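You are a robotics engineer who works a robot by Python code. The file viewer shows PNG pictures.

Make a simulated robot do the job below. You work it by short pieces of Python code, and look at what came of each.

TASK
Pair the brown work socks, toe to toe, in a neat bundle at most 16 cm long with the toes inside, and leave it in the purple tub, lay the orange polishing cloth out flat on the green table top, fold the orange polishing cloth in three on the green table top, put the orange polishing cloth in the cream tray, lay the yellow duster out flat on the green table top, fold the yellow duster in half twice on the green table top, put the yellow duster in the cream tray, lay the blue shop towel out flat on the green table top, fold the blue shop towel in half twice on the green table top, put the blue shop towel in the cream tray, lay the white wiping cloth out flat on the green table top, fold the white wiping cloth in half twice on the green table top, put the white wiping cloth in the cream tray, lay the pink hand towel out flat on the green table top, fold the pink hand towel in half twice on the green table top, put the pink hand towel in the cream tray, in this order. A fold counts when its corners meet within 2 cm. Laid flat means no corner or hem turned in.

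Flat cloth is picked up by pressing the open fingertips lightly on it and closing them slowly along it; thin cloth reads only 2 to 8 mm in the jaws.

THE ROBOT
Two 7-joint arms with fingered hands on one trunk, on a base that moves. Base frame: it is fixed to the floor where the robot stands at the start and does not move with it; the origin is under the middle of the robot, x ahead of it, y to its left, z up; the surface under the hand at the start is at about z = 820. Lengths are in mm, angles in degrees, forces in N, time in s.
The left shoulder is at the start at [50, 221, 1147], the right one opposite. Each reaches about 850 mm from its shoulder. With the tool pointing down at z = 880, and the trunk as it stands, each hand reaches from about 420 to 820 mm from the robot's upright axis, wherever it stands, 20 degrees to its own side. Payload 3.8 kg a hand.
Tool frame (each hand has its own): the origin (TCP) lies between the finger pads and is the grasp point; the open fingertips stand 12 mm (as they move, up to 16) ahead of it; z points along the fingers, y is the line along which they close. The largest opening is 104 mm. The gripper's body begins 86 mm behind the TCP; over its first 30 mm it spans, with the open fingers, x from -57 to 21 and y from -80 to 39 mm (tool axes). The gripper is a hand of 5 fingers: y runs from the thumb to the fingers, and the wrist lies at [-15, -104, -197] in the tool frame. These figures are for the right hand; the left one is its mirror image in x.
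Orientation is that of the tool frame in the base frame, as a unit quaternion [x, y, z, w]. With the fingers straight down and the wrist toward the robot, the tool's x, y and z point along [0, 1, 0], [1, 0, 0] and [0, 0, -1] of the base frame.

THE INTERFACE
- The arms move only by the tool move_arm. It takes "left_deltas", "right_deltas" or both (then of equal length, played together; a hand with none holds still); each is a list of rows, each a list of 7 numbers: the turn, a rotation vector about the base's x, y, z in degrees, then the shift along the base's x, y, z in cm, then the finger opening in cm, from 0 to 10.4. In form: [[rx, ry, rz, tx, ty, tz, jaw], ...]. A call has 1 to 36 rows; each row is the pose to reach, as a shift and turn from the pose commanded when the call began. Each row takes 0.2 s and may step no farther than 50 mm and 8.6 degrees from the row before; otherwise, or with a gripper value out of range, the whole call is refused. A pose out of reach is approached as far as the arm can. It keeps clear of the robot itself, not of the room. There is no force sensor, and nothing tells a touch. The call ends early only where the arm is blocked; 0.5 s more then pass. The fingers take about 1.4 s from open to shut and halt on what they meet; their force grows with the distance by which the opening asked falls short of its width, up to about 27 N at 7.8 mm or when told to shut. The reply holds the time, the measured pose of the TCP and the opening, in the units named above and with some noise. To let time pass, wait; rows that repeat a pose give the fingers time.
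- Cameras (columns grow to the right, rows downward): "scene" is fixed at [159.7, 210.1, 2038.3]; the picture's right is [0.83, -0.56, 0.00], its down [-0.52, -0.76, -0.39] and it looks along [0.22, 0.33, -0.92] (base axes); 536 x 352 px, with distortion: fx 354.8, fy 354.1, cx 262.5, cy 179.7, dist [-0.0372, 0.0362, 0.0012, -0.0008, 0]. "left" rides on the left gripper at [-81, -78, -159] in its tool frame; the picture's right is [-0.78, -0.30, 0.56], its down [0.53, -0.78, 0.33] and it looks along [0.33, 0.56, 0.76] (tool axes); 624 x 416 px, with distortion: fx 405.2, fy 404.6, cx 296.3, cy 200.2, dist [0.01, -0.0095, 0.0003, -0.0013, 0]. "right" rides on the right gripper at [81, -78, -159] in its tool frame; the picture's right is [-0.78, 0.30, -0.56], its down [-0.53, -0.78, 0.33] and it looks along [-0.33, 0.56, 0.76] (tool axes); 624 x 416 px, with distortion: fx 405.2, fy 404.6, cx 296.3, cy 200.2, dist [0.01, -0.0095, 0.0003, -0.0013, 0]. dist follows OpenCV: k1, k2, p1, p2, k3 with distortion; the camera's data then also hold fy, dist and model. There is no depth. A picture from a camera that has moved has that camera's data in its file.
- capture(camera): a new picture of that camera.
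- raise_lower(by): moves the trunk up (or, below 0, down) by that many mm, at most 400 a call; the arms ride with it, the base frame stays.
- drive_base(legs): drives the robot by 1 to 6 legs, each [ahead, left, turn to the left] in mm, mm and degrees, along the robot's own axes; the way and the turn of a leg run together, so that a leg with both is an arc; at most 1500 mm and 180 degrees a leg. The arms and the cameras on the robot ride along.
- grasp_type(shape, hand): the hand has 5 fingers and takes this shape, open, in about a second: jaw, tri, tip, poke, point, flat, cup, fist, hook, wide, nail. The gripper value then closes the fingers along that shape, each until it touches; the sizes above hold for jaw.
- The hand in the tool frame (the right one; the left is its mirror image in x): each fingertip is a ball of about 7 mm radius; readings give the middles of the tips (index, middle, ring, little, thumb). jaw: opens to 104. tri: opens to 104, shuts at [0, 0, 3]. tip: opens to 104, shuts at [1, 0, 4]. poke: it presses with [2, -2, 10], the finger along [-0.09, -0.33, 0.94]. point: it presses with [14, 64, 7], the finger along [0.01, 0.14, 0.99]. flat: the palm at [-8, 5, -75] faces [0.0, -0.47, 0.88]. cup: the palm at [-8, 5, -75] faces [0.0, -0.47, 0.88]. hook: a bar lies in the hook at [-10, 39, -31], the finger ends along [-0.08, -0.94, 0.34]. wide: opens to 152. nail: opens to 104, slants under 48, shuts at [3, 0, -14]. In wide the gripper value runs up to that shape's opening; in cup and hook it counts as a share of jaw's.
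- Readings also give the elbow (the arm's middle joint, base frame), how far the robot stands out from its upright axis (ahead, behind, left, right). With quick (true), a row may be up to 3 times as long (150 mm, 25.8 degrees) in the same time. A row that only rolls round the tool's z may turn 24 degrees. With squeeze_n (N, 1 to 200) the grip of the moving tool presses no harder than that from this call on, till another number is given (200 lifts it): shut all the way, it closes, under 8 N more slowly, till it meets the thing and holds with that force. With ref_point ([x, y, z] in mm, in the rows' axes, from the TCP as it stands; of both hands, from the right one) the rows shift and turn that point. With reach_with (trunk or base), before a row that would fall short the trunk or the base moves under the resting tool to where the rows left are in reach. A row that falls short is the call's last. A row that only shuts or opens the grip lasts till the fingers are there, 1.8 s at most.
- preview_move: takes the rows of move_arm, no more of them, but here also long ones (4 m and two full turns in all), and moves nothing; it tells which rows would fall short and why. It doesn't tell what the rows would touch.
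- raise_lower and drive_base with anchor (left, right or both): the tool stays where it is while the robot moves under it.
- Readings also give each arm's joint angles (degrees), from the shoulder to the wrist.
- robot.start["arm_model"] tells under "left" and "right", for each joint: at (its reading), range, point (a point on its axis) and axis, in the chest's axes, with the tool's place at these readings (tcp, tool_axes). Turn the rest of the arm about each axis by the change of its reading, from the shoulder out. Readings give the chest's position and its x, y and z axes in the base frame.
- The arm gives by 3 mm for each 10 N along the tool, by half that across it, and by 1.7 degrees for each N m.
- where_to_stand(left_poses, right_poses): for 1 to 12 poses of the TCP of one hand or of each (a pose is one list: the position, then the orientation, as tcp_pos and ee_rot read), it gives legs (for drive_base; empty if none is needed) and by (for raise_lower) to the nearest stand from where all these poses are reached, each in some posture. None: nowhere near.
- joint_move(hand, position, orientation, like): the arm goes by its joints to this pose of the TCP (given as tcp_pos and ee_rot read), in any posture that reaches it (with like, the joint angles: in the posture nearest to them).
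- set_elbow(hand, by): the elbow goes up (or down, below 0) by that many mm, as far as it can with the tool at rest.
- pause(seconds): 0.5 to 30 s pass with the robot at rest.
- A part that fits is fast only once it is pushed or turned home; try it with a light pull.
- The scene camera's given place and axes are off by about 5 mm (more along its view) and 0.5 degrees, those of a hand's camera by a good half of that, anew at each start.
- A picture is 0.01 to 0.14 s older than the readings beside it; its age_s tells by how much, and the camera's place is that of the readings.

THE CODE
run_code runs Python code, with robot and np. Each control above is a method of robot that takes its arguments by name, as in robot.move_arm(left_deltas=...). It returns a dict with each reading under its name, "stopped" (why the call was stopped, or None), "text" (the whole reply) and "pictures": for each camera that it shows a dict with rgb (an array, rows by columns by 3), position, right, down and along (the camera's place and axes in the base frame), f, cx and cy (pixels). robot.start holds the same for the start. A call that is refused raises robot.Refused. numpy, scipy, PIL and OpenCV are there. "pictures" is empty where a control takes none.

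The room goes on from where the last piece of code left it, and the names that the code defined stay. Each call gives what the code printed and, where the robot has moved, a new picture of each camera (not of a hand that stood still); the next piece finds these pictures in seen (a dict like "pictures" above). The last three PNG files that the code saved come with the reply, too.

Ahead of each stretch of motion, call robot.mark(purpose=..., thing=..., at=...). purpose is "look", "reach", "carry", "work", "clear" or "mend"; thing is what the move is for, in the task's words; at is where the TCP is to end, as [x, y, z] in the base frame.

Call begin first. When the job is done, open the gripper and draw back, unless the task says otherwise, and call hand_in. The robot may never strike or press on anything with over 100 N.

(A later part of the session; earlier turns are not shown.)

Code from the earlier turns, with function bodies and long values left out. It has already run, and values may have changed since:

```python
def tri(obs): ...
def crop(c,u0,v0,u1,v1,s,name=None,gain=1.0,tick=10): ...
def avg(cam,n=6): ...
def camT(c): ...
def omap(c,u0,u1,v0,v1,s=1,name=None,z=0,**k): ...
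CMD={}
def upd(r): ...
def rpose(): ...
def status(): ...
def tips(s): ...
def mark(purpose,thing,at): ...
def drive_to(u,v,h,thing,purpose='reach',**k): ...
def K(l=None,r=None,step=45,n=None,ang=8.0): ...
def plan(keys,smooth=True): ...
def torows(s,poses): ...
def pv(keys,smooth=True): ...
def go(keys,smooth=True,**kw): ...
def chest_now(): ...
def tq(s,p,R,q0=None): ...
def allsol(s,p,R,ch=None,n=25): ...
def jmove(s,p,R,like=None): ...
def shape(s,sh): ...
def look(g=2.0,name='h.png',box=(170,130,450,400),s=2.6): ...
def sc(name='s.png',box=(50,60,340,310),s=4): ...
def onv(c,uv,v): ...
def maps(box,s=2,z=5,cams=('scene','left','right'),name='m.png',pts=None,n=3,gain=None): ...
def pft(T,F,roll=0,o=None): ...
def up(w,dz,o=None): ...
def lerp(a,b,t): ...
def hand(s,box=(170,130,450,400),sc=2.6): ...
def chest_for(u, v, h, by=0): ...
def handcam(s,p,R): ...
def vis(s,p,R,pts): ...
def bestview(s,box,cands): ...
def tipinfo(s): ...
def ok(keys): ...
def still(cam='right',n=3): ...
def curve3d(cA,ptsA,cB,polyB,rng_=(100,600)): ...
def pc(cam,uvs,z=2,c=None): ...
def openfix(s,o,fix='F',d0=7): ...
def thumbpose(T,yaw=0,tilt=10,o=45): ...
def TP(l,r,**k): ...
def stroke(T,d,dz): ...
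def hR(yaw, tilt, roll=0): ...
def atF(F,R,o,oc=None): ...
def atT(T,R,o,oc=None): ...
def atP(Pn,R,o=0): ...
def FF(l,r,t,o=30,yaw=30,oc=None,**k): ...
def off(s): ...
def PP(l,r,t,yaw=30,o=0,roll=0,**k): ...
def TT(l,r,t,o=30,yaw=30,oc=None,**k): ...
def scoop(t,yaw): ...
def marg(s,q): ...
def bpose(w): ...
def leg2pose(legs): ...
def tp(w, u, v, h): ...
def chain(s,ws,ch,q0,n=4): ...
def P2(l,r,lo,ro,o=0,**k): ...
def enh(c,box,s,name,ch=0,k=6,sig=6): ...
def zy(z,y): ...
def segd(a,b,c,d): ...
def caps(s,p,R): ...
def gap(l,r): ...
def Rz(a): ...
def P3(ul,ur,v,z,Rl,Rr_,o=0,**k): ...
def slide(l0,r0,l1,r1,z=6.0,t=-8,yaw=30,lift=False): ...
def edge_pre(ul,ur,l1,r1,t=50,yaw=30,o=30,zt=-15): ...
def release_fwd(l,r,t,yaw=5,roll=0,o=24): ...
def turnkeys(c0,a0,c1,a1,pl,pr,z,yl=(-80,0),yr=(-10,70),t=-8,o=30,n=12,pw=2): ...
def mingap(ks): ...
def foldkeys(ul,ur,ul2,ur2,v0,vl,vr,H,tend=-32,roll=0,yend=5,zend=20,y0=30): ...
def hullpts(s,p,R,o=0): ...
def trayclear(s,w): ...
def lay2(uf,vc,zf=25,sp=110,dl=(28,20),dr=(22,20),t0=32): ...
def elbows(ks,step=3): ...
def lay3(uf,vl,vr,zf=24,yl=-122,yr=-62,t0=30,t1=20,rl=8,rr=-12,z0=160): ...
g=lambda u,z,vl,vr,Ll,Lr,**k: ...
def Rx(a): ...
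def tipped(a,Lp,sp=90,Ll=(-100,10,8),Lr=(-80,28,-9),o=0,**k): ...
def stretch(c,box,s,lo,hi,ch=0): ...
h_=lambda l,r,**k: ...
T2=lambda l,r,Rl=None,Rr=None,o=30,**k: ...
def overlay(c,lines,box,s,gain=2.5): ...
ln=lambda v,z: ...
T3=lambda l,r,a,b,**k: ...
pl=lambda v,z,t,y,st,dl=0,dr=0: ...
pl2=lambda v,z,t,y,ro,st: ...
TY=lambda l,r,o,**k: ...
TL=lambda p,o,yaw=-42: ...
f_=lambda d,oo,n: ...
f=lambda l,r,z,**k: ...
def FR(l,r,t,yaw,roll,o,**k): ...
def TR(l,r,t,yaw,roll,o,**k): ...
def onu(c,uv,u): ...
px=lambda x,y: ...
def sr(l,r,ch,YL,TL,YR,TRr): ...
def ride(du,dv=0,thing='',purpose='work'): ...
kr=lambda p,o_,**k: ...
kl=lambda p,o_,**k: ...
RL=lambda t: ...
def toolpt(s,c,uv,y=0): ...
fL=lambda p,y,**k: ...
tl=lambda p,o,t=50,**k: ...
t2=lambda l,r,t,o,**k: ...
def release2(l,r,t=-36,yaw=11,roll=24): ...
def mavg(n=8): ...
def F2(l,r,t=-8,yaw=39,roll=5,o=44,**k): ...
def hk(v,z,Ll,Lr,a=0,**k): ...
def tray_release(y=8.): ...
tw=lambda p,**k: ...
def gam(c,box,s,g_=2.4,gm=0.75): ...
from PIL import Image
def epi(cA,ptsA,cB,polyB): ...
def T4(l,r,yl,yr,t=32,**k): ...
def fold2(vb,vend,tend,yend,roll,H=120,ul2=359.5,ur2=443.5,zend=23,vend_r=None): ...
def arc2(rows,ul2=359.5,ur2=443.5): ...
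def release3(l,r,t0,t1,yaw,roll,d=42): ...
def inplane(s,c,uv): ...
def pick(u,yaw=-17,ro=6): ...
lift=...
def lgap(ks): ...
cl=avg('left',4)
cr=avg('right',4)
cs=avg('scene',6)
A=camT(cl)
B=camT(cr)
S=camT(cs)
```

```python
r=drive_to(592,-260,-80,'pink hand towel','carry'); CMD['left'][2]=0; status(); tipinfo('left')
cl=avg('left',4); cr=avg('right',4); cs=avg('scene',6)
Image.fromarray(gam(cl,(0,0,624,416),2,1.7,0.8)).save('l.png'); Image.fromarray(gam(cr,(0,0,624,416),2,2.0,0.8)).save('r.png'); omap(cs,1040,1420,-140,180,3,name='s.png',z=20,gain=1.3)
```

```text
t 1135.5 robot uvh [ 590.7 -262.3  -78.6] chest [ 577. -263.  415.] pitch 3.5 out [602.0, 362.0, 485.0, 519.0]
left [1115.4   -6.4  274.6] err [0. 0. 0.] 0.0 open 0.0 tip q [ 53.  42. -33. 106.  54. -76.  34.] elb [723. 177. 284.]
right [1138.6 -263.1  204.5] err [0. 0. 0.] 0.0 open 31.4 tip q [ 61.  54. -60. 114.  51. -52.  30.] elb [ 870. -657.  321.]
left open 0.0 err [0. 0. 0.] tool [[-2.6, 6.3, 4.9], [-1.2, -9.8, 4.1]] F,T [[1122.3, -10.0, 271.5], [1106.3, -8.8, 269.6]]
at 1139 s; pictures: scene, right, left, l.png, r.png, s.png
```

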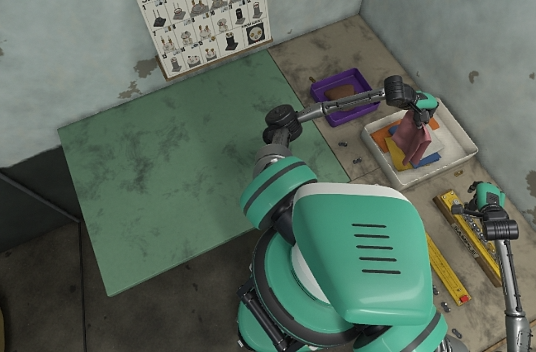

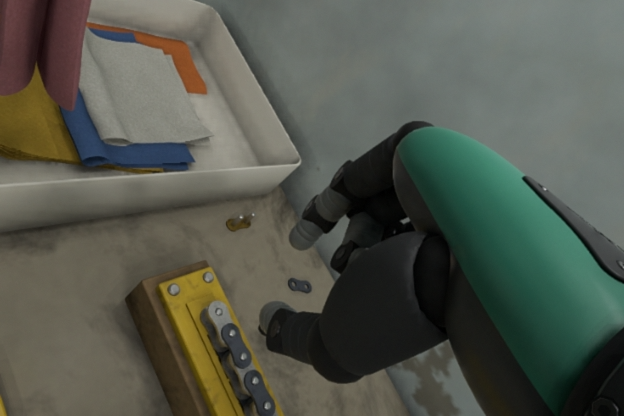

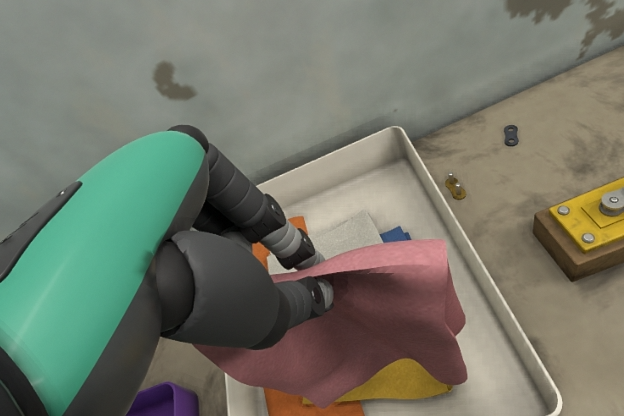

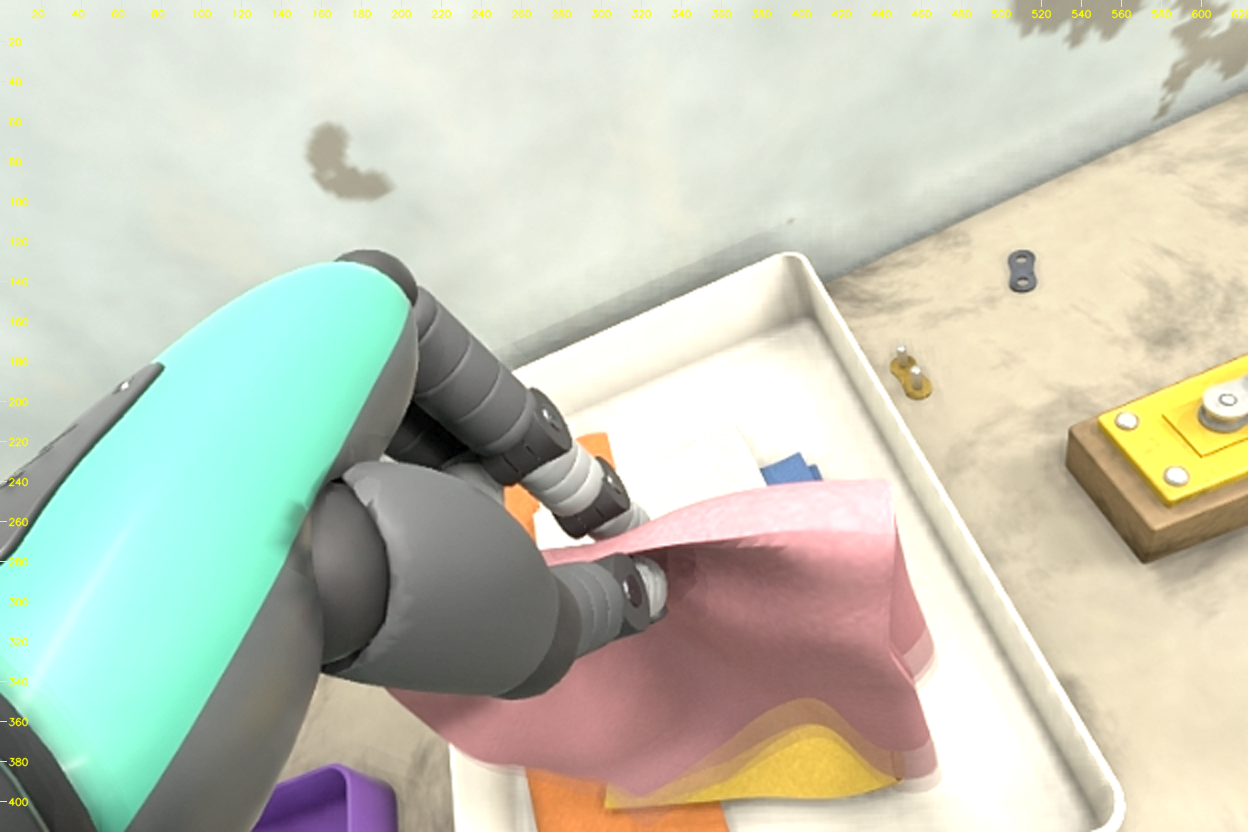

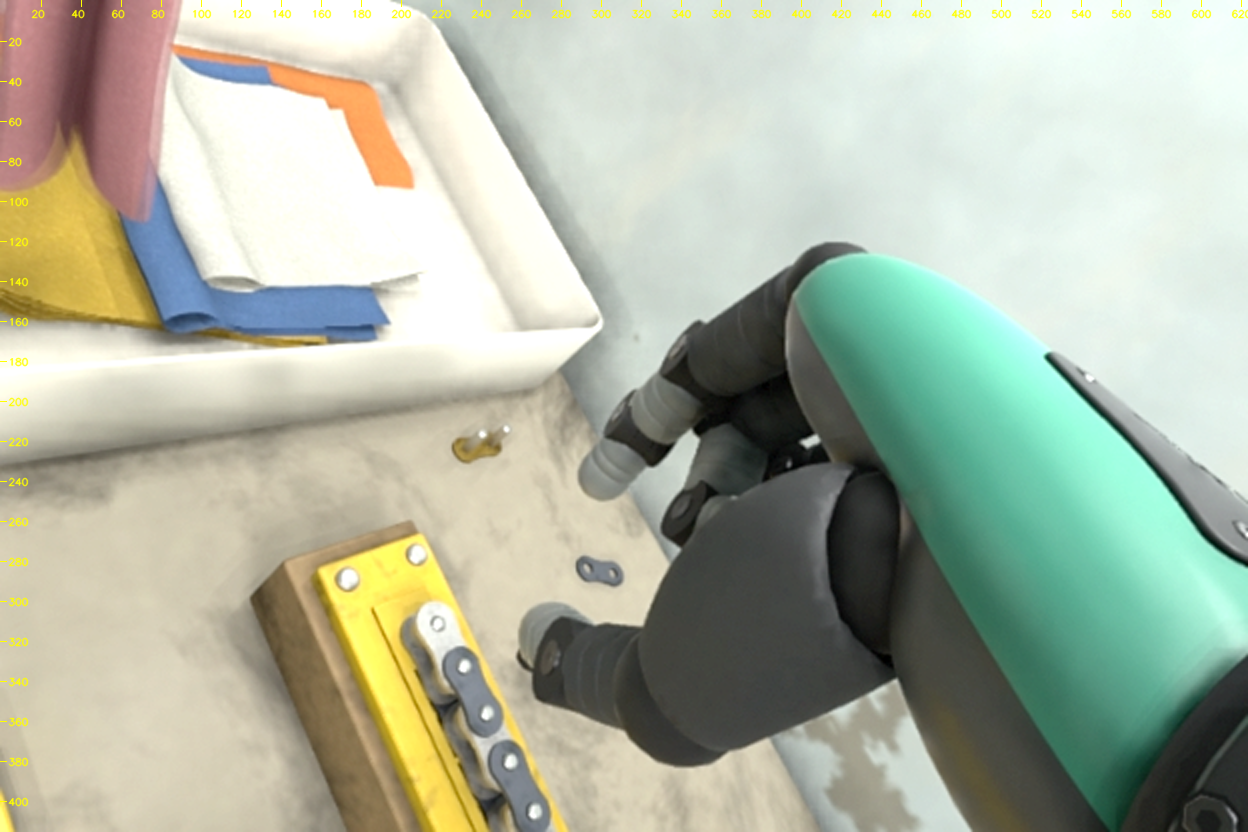

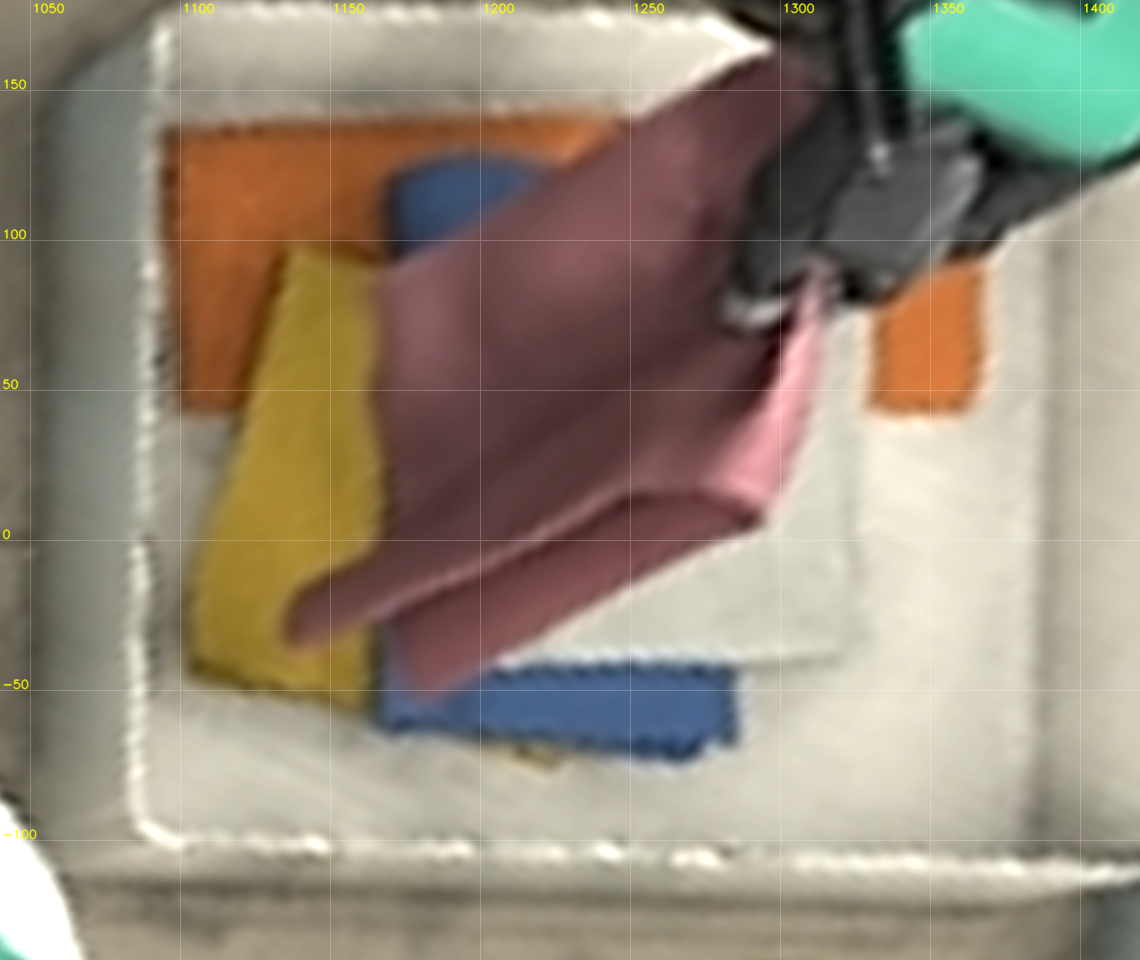

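```python
def L1(u,z,t,v=28,yaw=-90,ro=15,o=0,**k): return K(l=atP((u,v,z),hR(yaw,t,ro),o),**k)
for u_,z_,t_ in [(1160,70,35),(1160,70,42),(1160,62,35),(1160,55,30),(1135,66,35),(1135,75,30),(1190,95,45)]:
    print(u_,z_,t_,trayclear('left',L1(u_,z_,t_)['left']),trayclear('left',L1(u_,z_,t_,o=26)['left']))
ks=[L1(1200,258,24,v=12,step=28),L1(1280,232,40,v=26,step=22),L1(1302,214,45,step=12)]
print(lgap(ks),[trayclear('left',k['left']) for k in ks]); assert ok(ks)
mark('carry','pink hand towel',L1(1160,65,35)['left'][0]); go(ks); tipinfo('left')
cl=avg('left',4); cr=avg('right',4); cs=avg('scene',6)
Image.fromarray(gam(cr,(40,0,320,190),4,1.7,0.8)).save('r.png'); crop(cs,375,70,485,180,9,'s.png',gain=1.3)
```

```text
1160 70 35 (23, 6) (16, 5)
1160 70 42 (12, 6) (10, 5)
1160 62 35 (15, 6) (12, 5)
1160 55 30 (17, 6) (13, 5)
1135 66 35 (6, 5) (-1, 5)
1135 75 30 (20, 5) (14, 5)
1190 95 45 (34, 12) (34, 12)
((207, 'cam', 'palm'), 10) [(188, 2), (118, 8), (98, 0)]
left open 0.0 err [-0.1 -2.4  0.7] tool [[-2.6, 6.3, 4.9], [-1.2, -9.8, 4.1]] F,T [[1306.9, 22.7, 218.6], [1295.2, 24.2, 207.5]]
at 1143 s; pictures: scene, left, r.png, s.png
```

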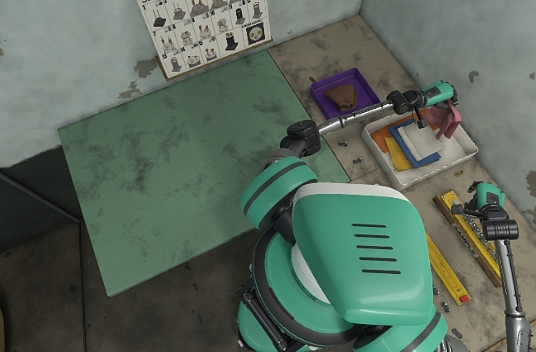

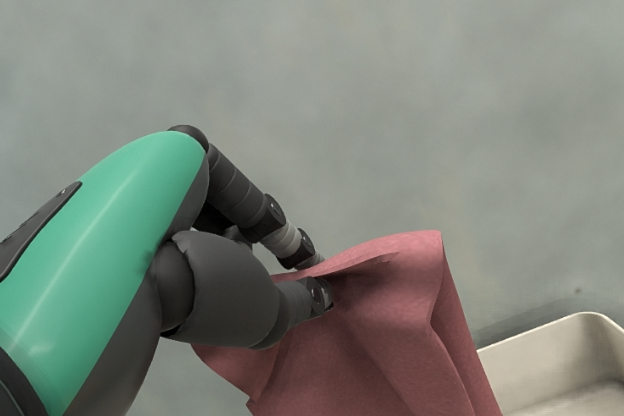

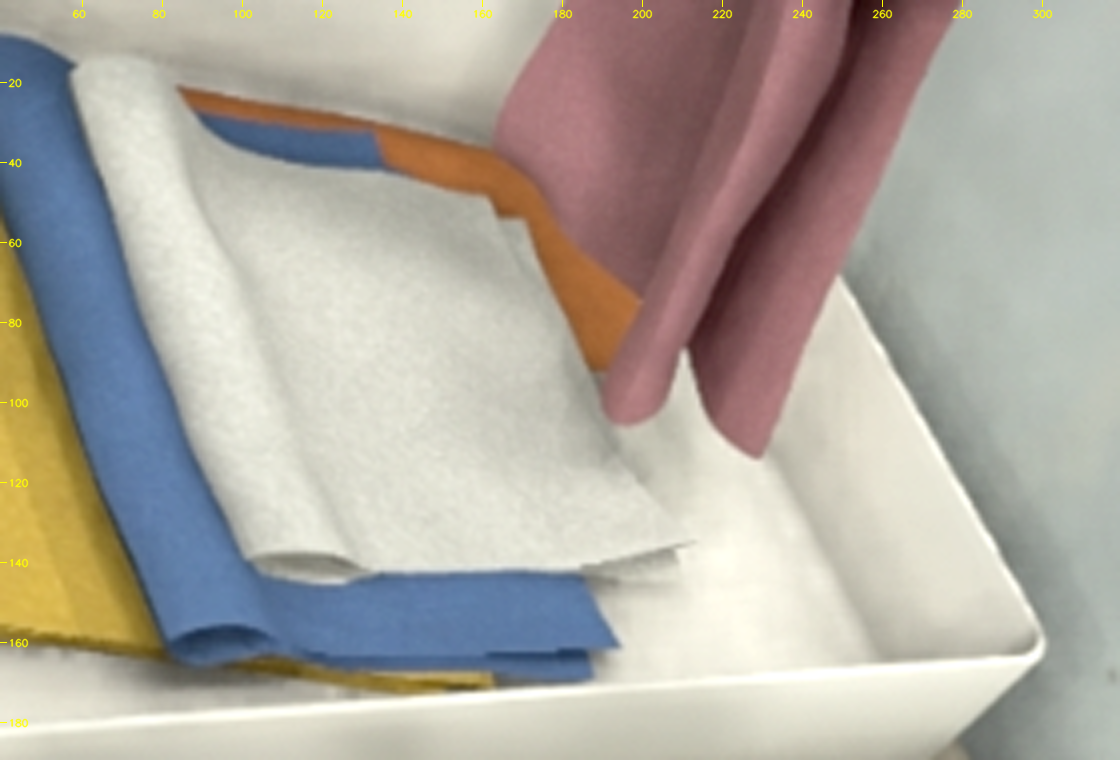

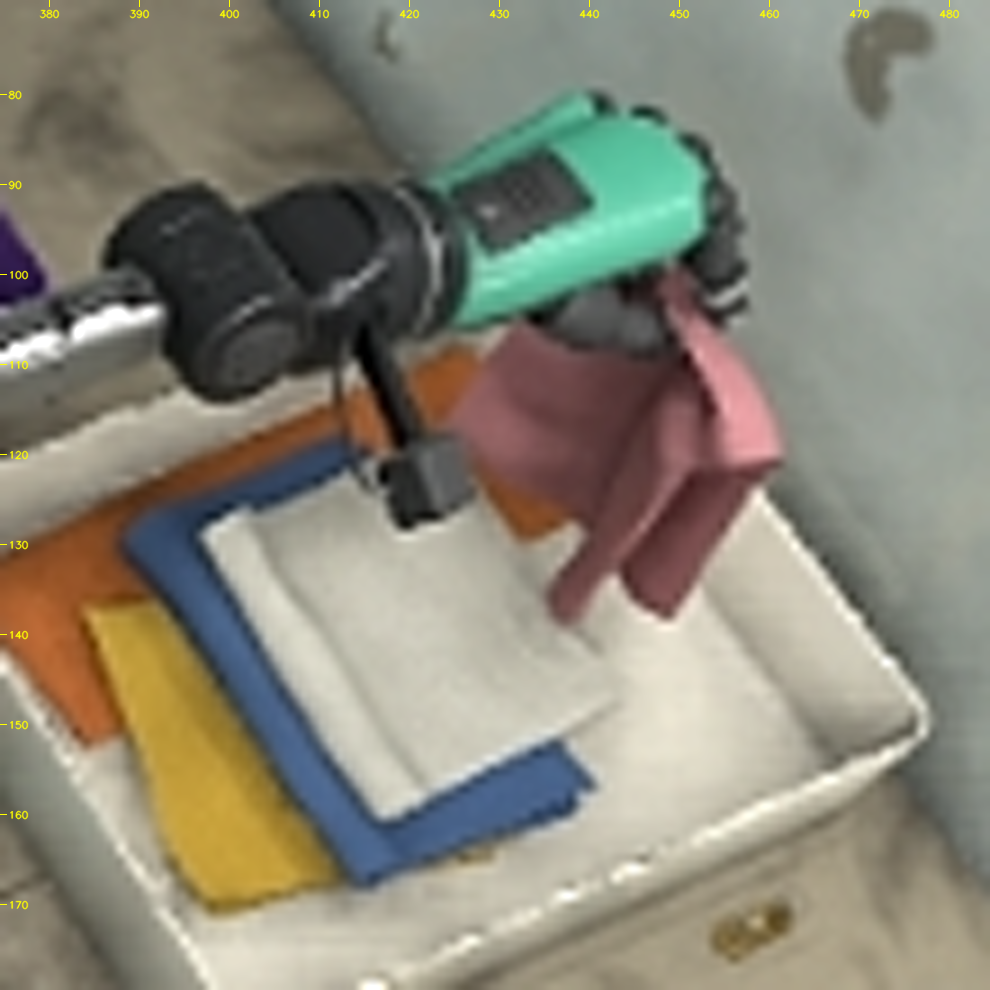

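```python
B=camT(cr);S=camT(cs); print(B['position'].round())
for nm,a,b in [('near tube',(197,105),(437.5,139)),('far tube',(229,113),(448.5,138)),('near left',(163,33),(424.5,117)),('white FR',(212,135),(443.5,148)),('blue FR',(194,161),(440.5,157))]:
    p,e=tri([(B,a),(S,b)]); print(nm,p.round(),e)
for z_ in (40,50,60): print(z_,pc('right',[(197,105),(229,113),(163,33),(180,62),(199,76)],z=z_,c=cr).round().tolist())
print(pc('right',[(212,135),(162,49),(171,54),(188,93)],z=20,c=cr).round().tolist())
```

```text
[ 997. -280.  338.]
near tube [1323.   -1.   24.] [2.6, 2.6]
far tube [1358.  -19.   32.] [3.2, 3.2]
near left [1317.   98.   44.] [2.1, 2.1]
white FR [1325.  -42.   18.] [4.0, 4.0]
blue FR [1305.  -63.   -7.] [1.0, 1.0]
40 [[1309.0, -15.0], [1353.0, -26.0], [1318.0, 101.0], [1320.0, 54.0], [1338.0, 33.0]]
50 [[1299.0, -24.0], [1341.0, -34.0], [1308.0, 89.0], [1309.0, 42.0], [1327.0, 23.0]]
60 [[1288.0, -33.0], [1329.0, -43.0], [1297.0, 76.0], [1298.0, 31.0], [1315.0, 12.0]]
[[1328.0, -44.0], [1323.0, 95.0], [1334.0, 88.0], [1326.0, 22.0]]
at 1143 s; pictures: none, as the robot has not moved
```

```python
ks=[L1(1311,197,45,v=23,step=9),L1(1290,183,46,v=23,step=12),L1(1262,163,46,v=23,step=16),L1(1228,133,45,v=23,step=18),L1(1195,101,42,v=23,step=18),L1(1172,81,38,v=23,step=14),L1(1158,70,35,v=23,step=9)]
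print([trayclear('left',k['left']) for k in ks]); assert ok(ks)
go(ks); tipinfo('left')
cl=avg('left',4); cr=avg('right',4); cs=avg('scene',6)
Image.fromarray(gam(cr,(0,0,280,190),4,1.7,0.8)).save('r.png'); crop(cs,375,80,485,180,9,'s.png',gain=1.3)
```

```text
[(89, 0), (110, 0), (105, 14), (76, 12), (47, 12), (32, 6), (23, 6)]
left open 0.0 err [-0.7 -1.   1.2] tool [[-2.6, 6.3, 4.9], [0.0, -10.3, 3.9]] F,T [[1162.9, 19.2, 74.2], [1149.1, 21.9, 64.9]]
at 1147 s; pictures: scene, left, r.png, s.png
```

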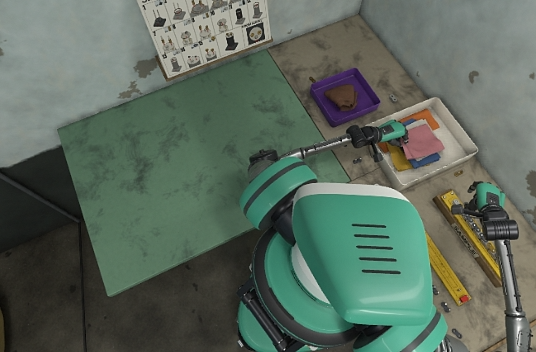

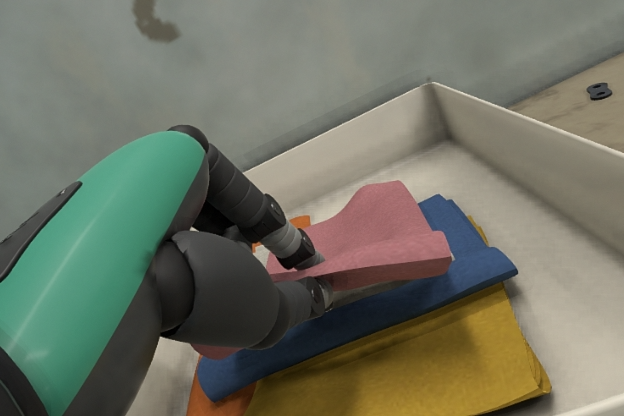

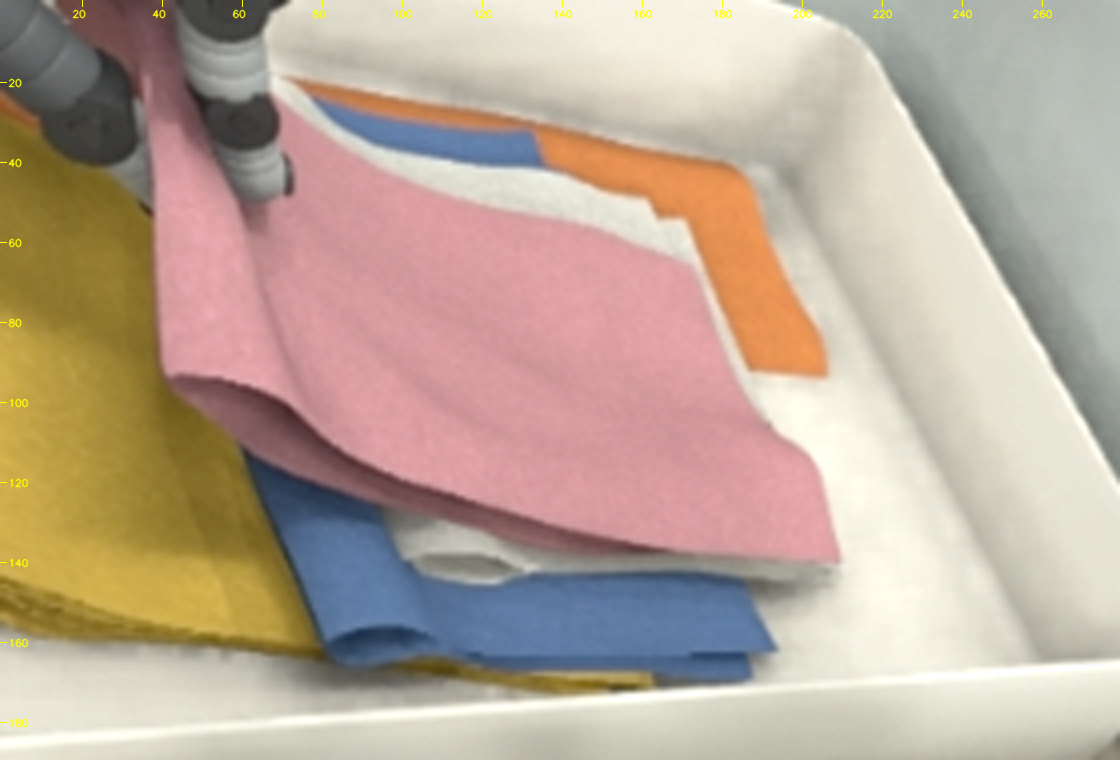

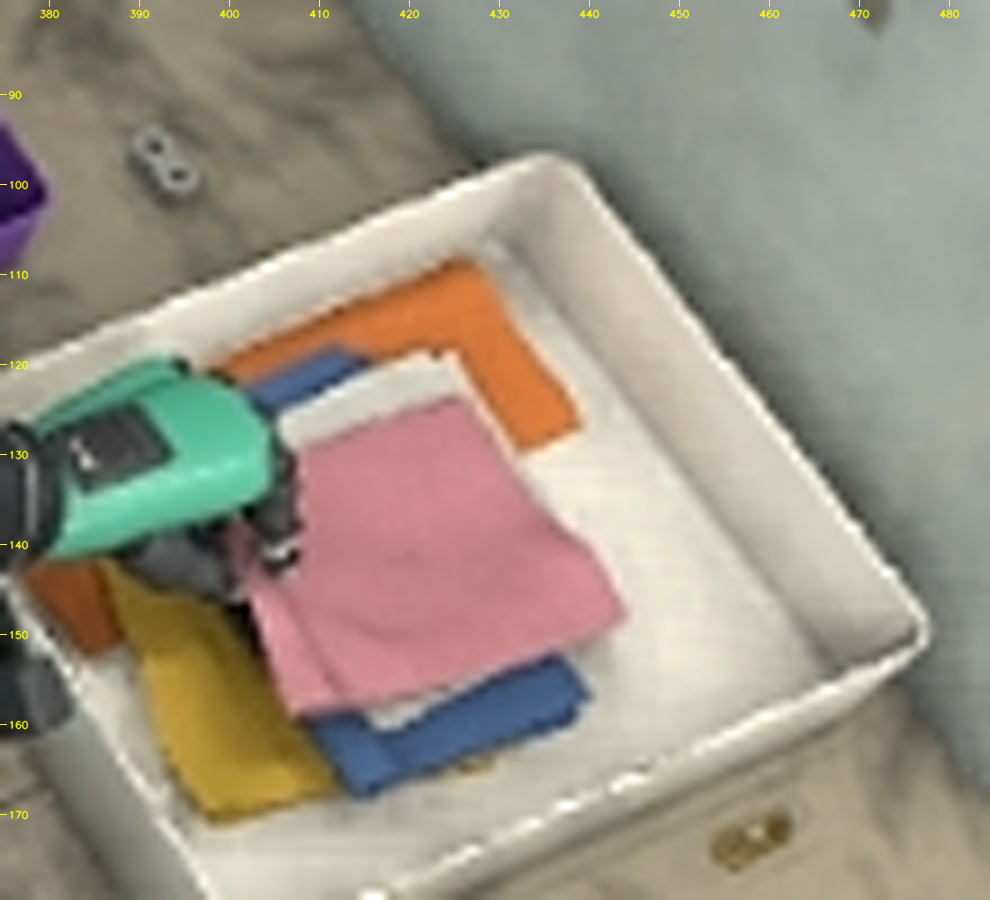

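```python
F0=np.array([1165.,23,68])
def Lr(d,t,o,**k): return K(l=atF(F0+d,hR(-90,t,15),o),**k)
ks=[L1(1157,63,28,v=23,n=2),Lr([-1,0,-1],27,22,n=3),Lr([-18,0,6],22,26,n=3),Lr([-26,0,38],18,30,n=3),Lr([-10,5,110],12,34,step=25)]
o=plan(ks); print([trayclear('left',w)[0] for w in o['left']]); print([tuple((w[0]+w[1]@[0,-(w[2]/2+7),3]).round()[[0,2]].astype(int).tolist()) for w in o['left']])
assert ok(ks)
go(ks[:1]); mark('clear','pink hand towel',ks[-1]['left'][0]); go(ks[1:]); tipinfo('left')
cl=avg('left',6); cr=avg('right',6); cs=avg('scene',6)
Image.fromarray(gam(cr,(0,0,280,190),4,1.7,0.8)).save('r.png'); crop(cs,375,80,485,180,9,'s.png',gain=1.3); Image.fromarray(gam(cl,(200,120,560,416),3,1.4,0.8)).save('l.png')
```

```text
[24, 26, 21, 16, 10, 9, 10, 13, 12, 20, 29, 40, 56, 75, 98]
[(1151, 63), (1151, 60), (1146, 57), (1139, 54), (1131, 52), (1125, 53), (1116, 56), (1110, 60), (1104, 67), (1099, 79), (1097, 93), (1097, 109), (1099, 126), (1102, 147), (1108, 169)]
left open 34.9 err [-0.8 -3.   1.5] tool [[0.4, 23.9, 3.5], [1.6, -25.0, 3.3]] F,T [[1154.0, 25.6, 179.9], [1106.2, 26.7, 169.5]]
at 1151 s; pictures: scene, left, r.png, s.png, l.png
```

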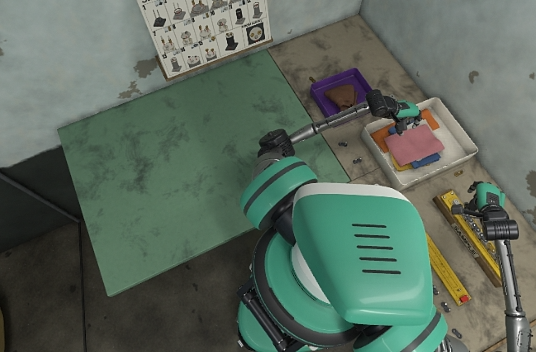

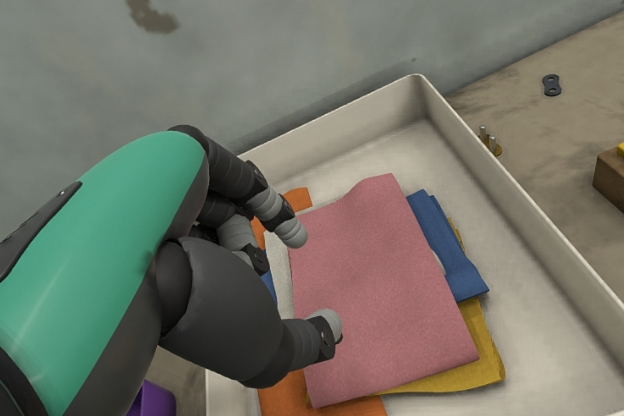

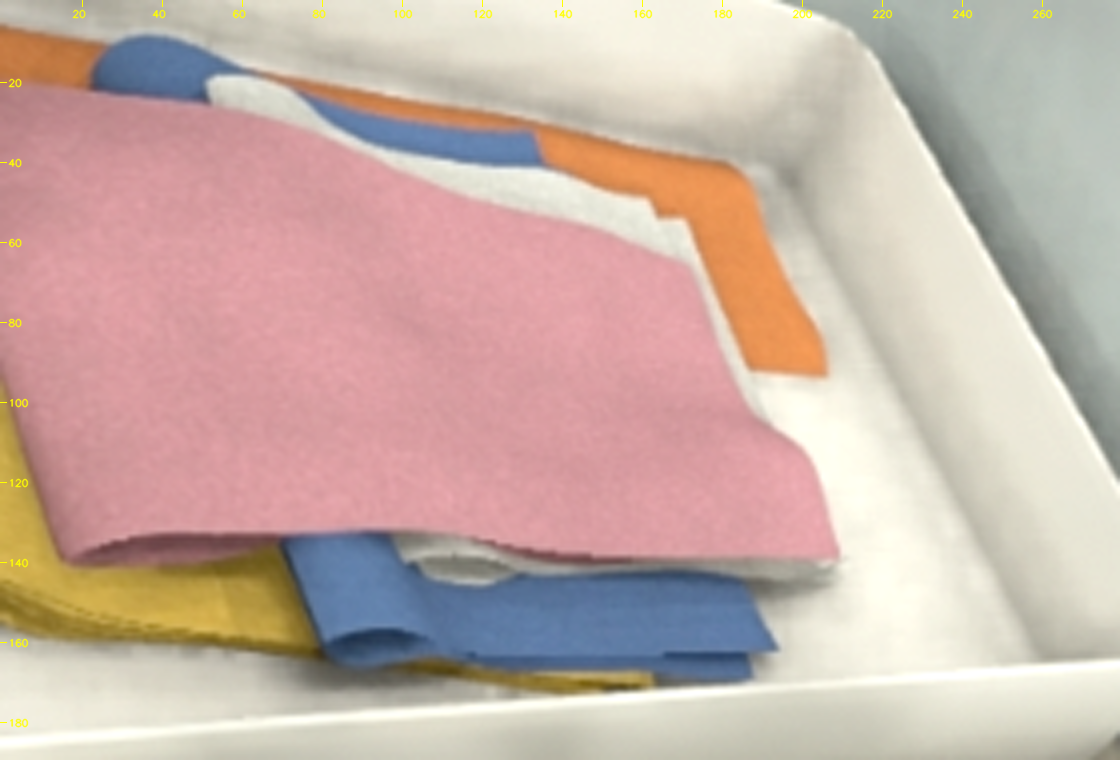

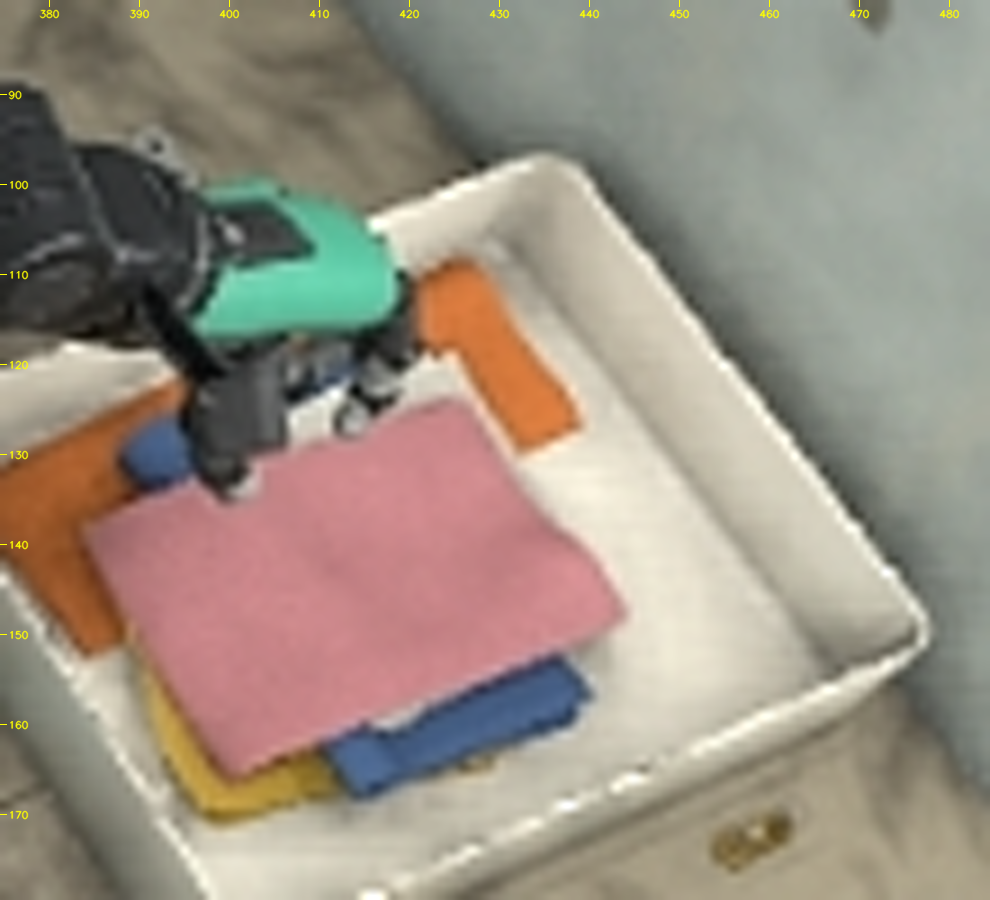

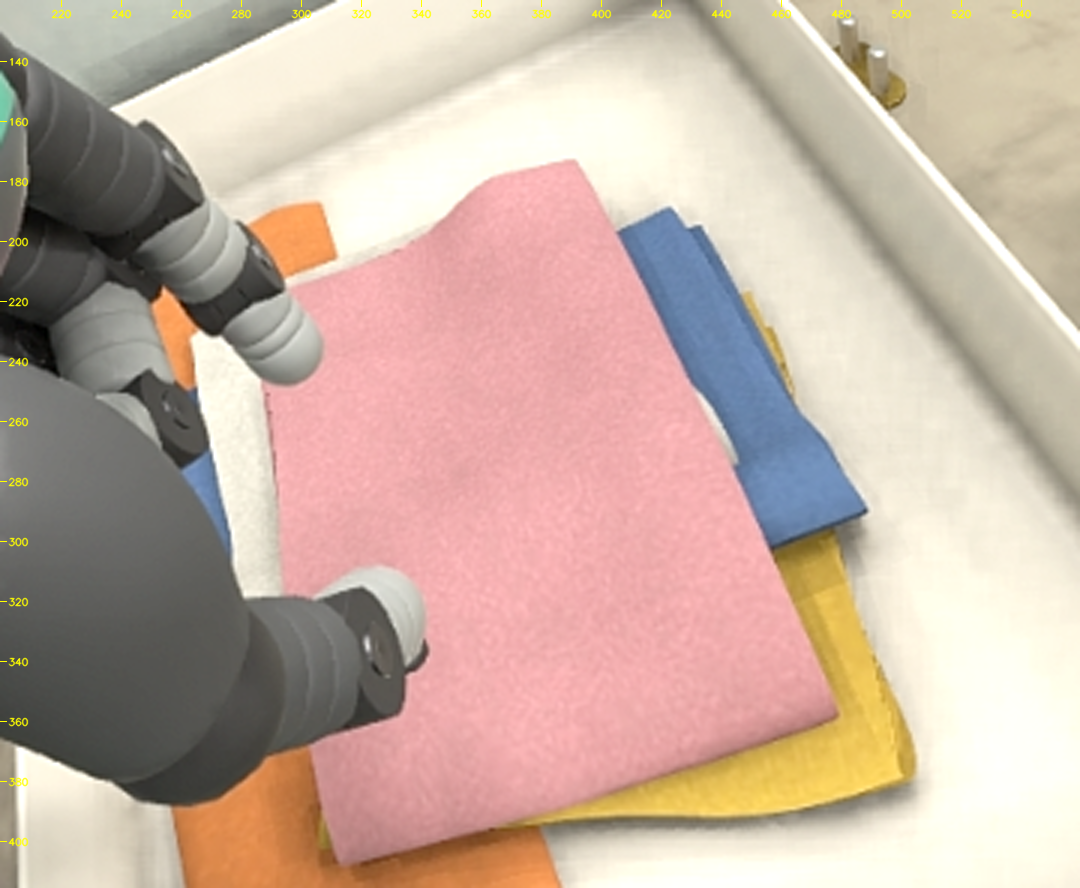

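```python
cl=avg('left',12); cr=avg('right',12)
A=camT(cl);B=camT(cr);S=camT(cs); print(A['position'].round(),B['position'].round())
pts={}
for nm,a,b,c in [('far R',(391,173),(209,139),(444,148)),('spine R',(478,358),(17,139),(400,166))]:
    p,e=tri([(A,a),(B,b)]); p3,e3=tri([(A,a),(B,b),(S,c)]); pts[nm]=p; print(nm,p.round(1),e,p3.round(1),e3)
print('spine L',tri([(A,(314,407)),(S,(383.5,138))]))
print('far L',tri([(B,(172,65)),(S,(425.5,123.5))]))
epi(cr,[(40,133),(70,133),(95,132),(120,134.5),(150,138),(180,139)],cl,[(478,358),(457,300),(444,274),(429,246),(408,200),(391,173)])
Image.fromarray(gam(cr,(90,25,230,155),8,1.5,0.8)).save('r.png'); Image.fromarray(gam(cl,(255,160,415,330),6,1.2,0.8)).save('l.png')
```

```text
[1016.   -9.  333.] [ 997. -280.  338.]
far R [1311.6  -55.7   27. ] [1.0, 1.0] [1313.   -51.6   27.1] [4.6, 3.2, 7.3]
spine R [1121.   -40.6   16. ] [1.3, 1.3] [1121.6  -37.    17.3] [4.0, 3.6, 6.7]
spine L (array([1119.57094852,   82.99781376,   44.90287016]), [5.8, 5.8])
far L (array([1337.38284857,   83.67943317,    5.19705263]), [2.4, 2.4])
(40, 133) [466.9 327.5] [1137.1  -43.2   27.6] [0.5, 0.5]
(70, 133) [456.3 298.6] [1158.6  -46.7   31.5] [0.0, 0.0]
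(95, 132) [444. 274.] [1179.5  -47.9   34.1] [0.1, 0.1]
(120, 134.5) [432.2 251.9] [1203.8  -49.3   31.3] [0.1, 0.1]
(150, 138) [419.1 224.2] [1236.4  -52.4   28.6] [0.2, 0.2]
(180, 139) [406.2 197.2] [1271.1  -55.4   29. ] [0.1, 0.1]
at 1151 s; pictures: r.png, l.png
```

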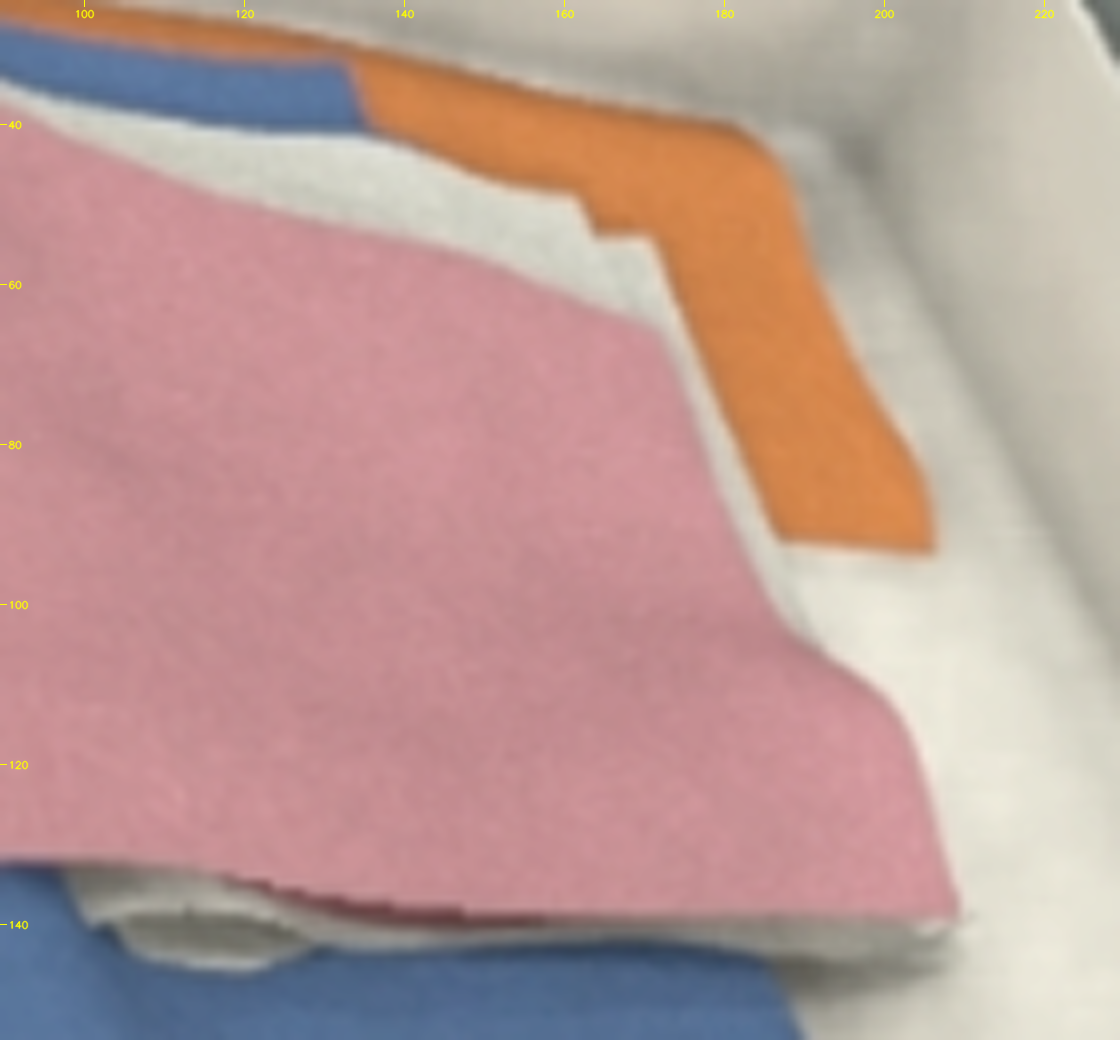

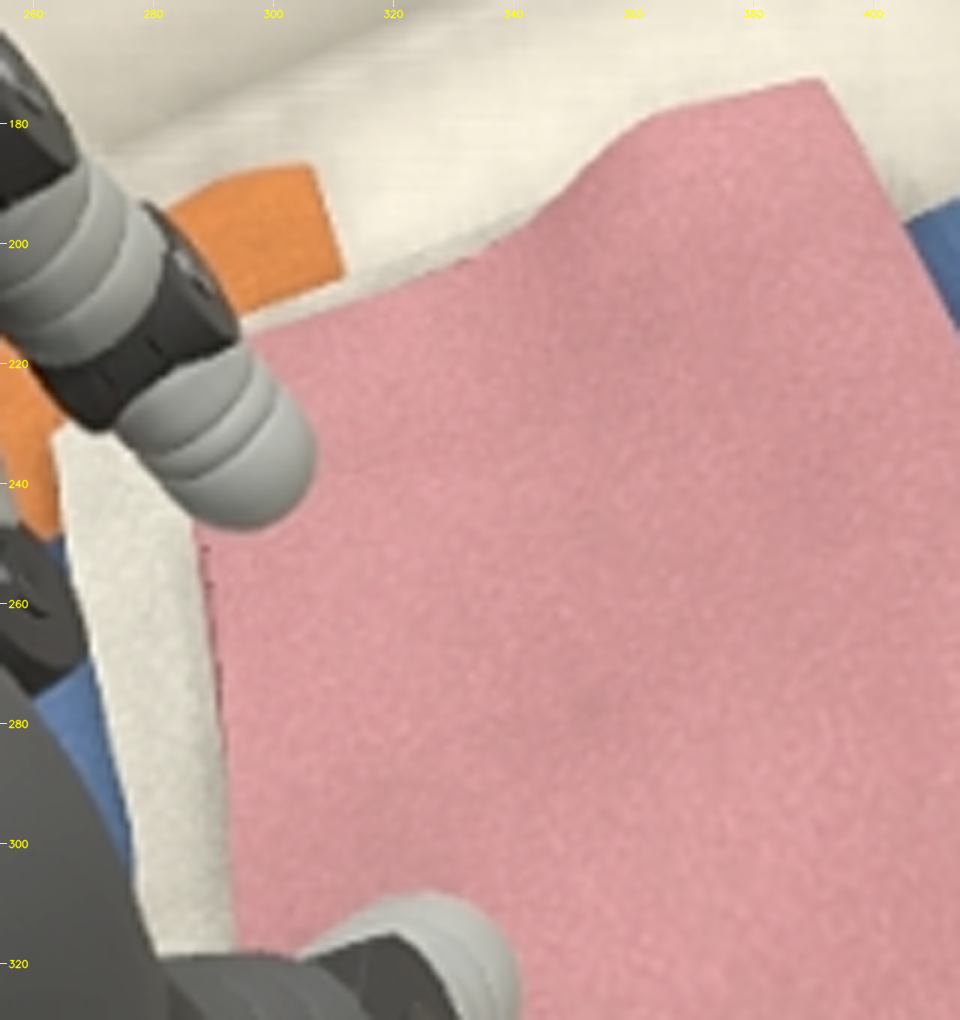

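```python
for z_ in (18,26,34):
    print(z_,'left cam: spine L',pc('left',[(314,407)],z=z_,c=cl),'left edge',pc('left',[(304,370),(293,315),(287,248)],z=z_,c=cl).tolist(),'far L(right cam)',pc('right',[(172,65)],z=z_,c=cr))
epi(cl,[(293,315),(291,290),(289,265),(287,248)],cr,[(0,20),(30,23),(55,26),(75,31),(95,41),(115,49),(150,57),(172,65)])
epi(cl,[(297,214),(315,209),(335,201),(345,194),(362,179)],cr,[(172,65),(178,82),(188,103),(200,111),(204,120),(209,139)])
Image.fromarray(np.vstack([omap(cl,1090,1380,-90,130,3,z=25,gain=1.3),omap(cr,1090,1380,-90,130,3,z=25,gain=1.6)])).save('m.png')
```

```text
18 left cam: spine L [[1129.7   85.1]] left edge [[1159.3, 86.1], [1210.1, 84.2], [1285.2, 73.5]] far L(right cam) [[1327.4   70.4]]
26 left cam: spine L [[1126.9   82.7]] left edge [[1155.7, 83.6], [1205.2, 81.8], [1278.3, 71.4]] far L(right cam) [[1319.1   61.6]]
34 left cam: spine L [[1124.    80.3]] left edge [[1152.0, 81.2], [1200.3, 79.4], [1271.5, 69.3]] far L(right cam) [[1310.9   52.8]]
(293, 315) [67.6 29.2] [1196.1   77.4   40.6] [0.1, 0.1]
(291, 290) [95. 41.] [1226.    76.3   32. ] [0.0, 0.0]
(289, 265) [122.4  50.7] [1257.9   73.8   26.2] [0.4, 0.4]
(287, 248) [138.9  54.5] [1277.7   71.2   26.7] [0.0, 0.0]
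(297, 214) [176.7  78.4] [1329.8   53.9   11.5] [0.0, 0.0]
(315, 209) [178.  82.] [1310.8   30.8   27.7] [1.0, 1.0]
(335, 201) [177.7  81.1] [1285.2    6.8   52.8] [1.2, 1.2]
(345, 194) [178.  82.] [1275.6   -4.7   63.8] [0.0, 0.0]
(362, 179) [198.7 110.2] [1304.   -25.8   43.5] [0.0, 0.0]
at 1151 s; pictures: m.png
```

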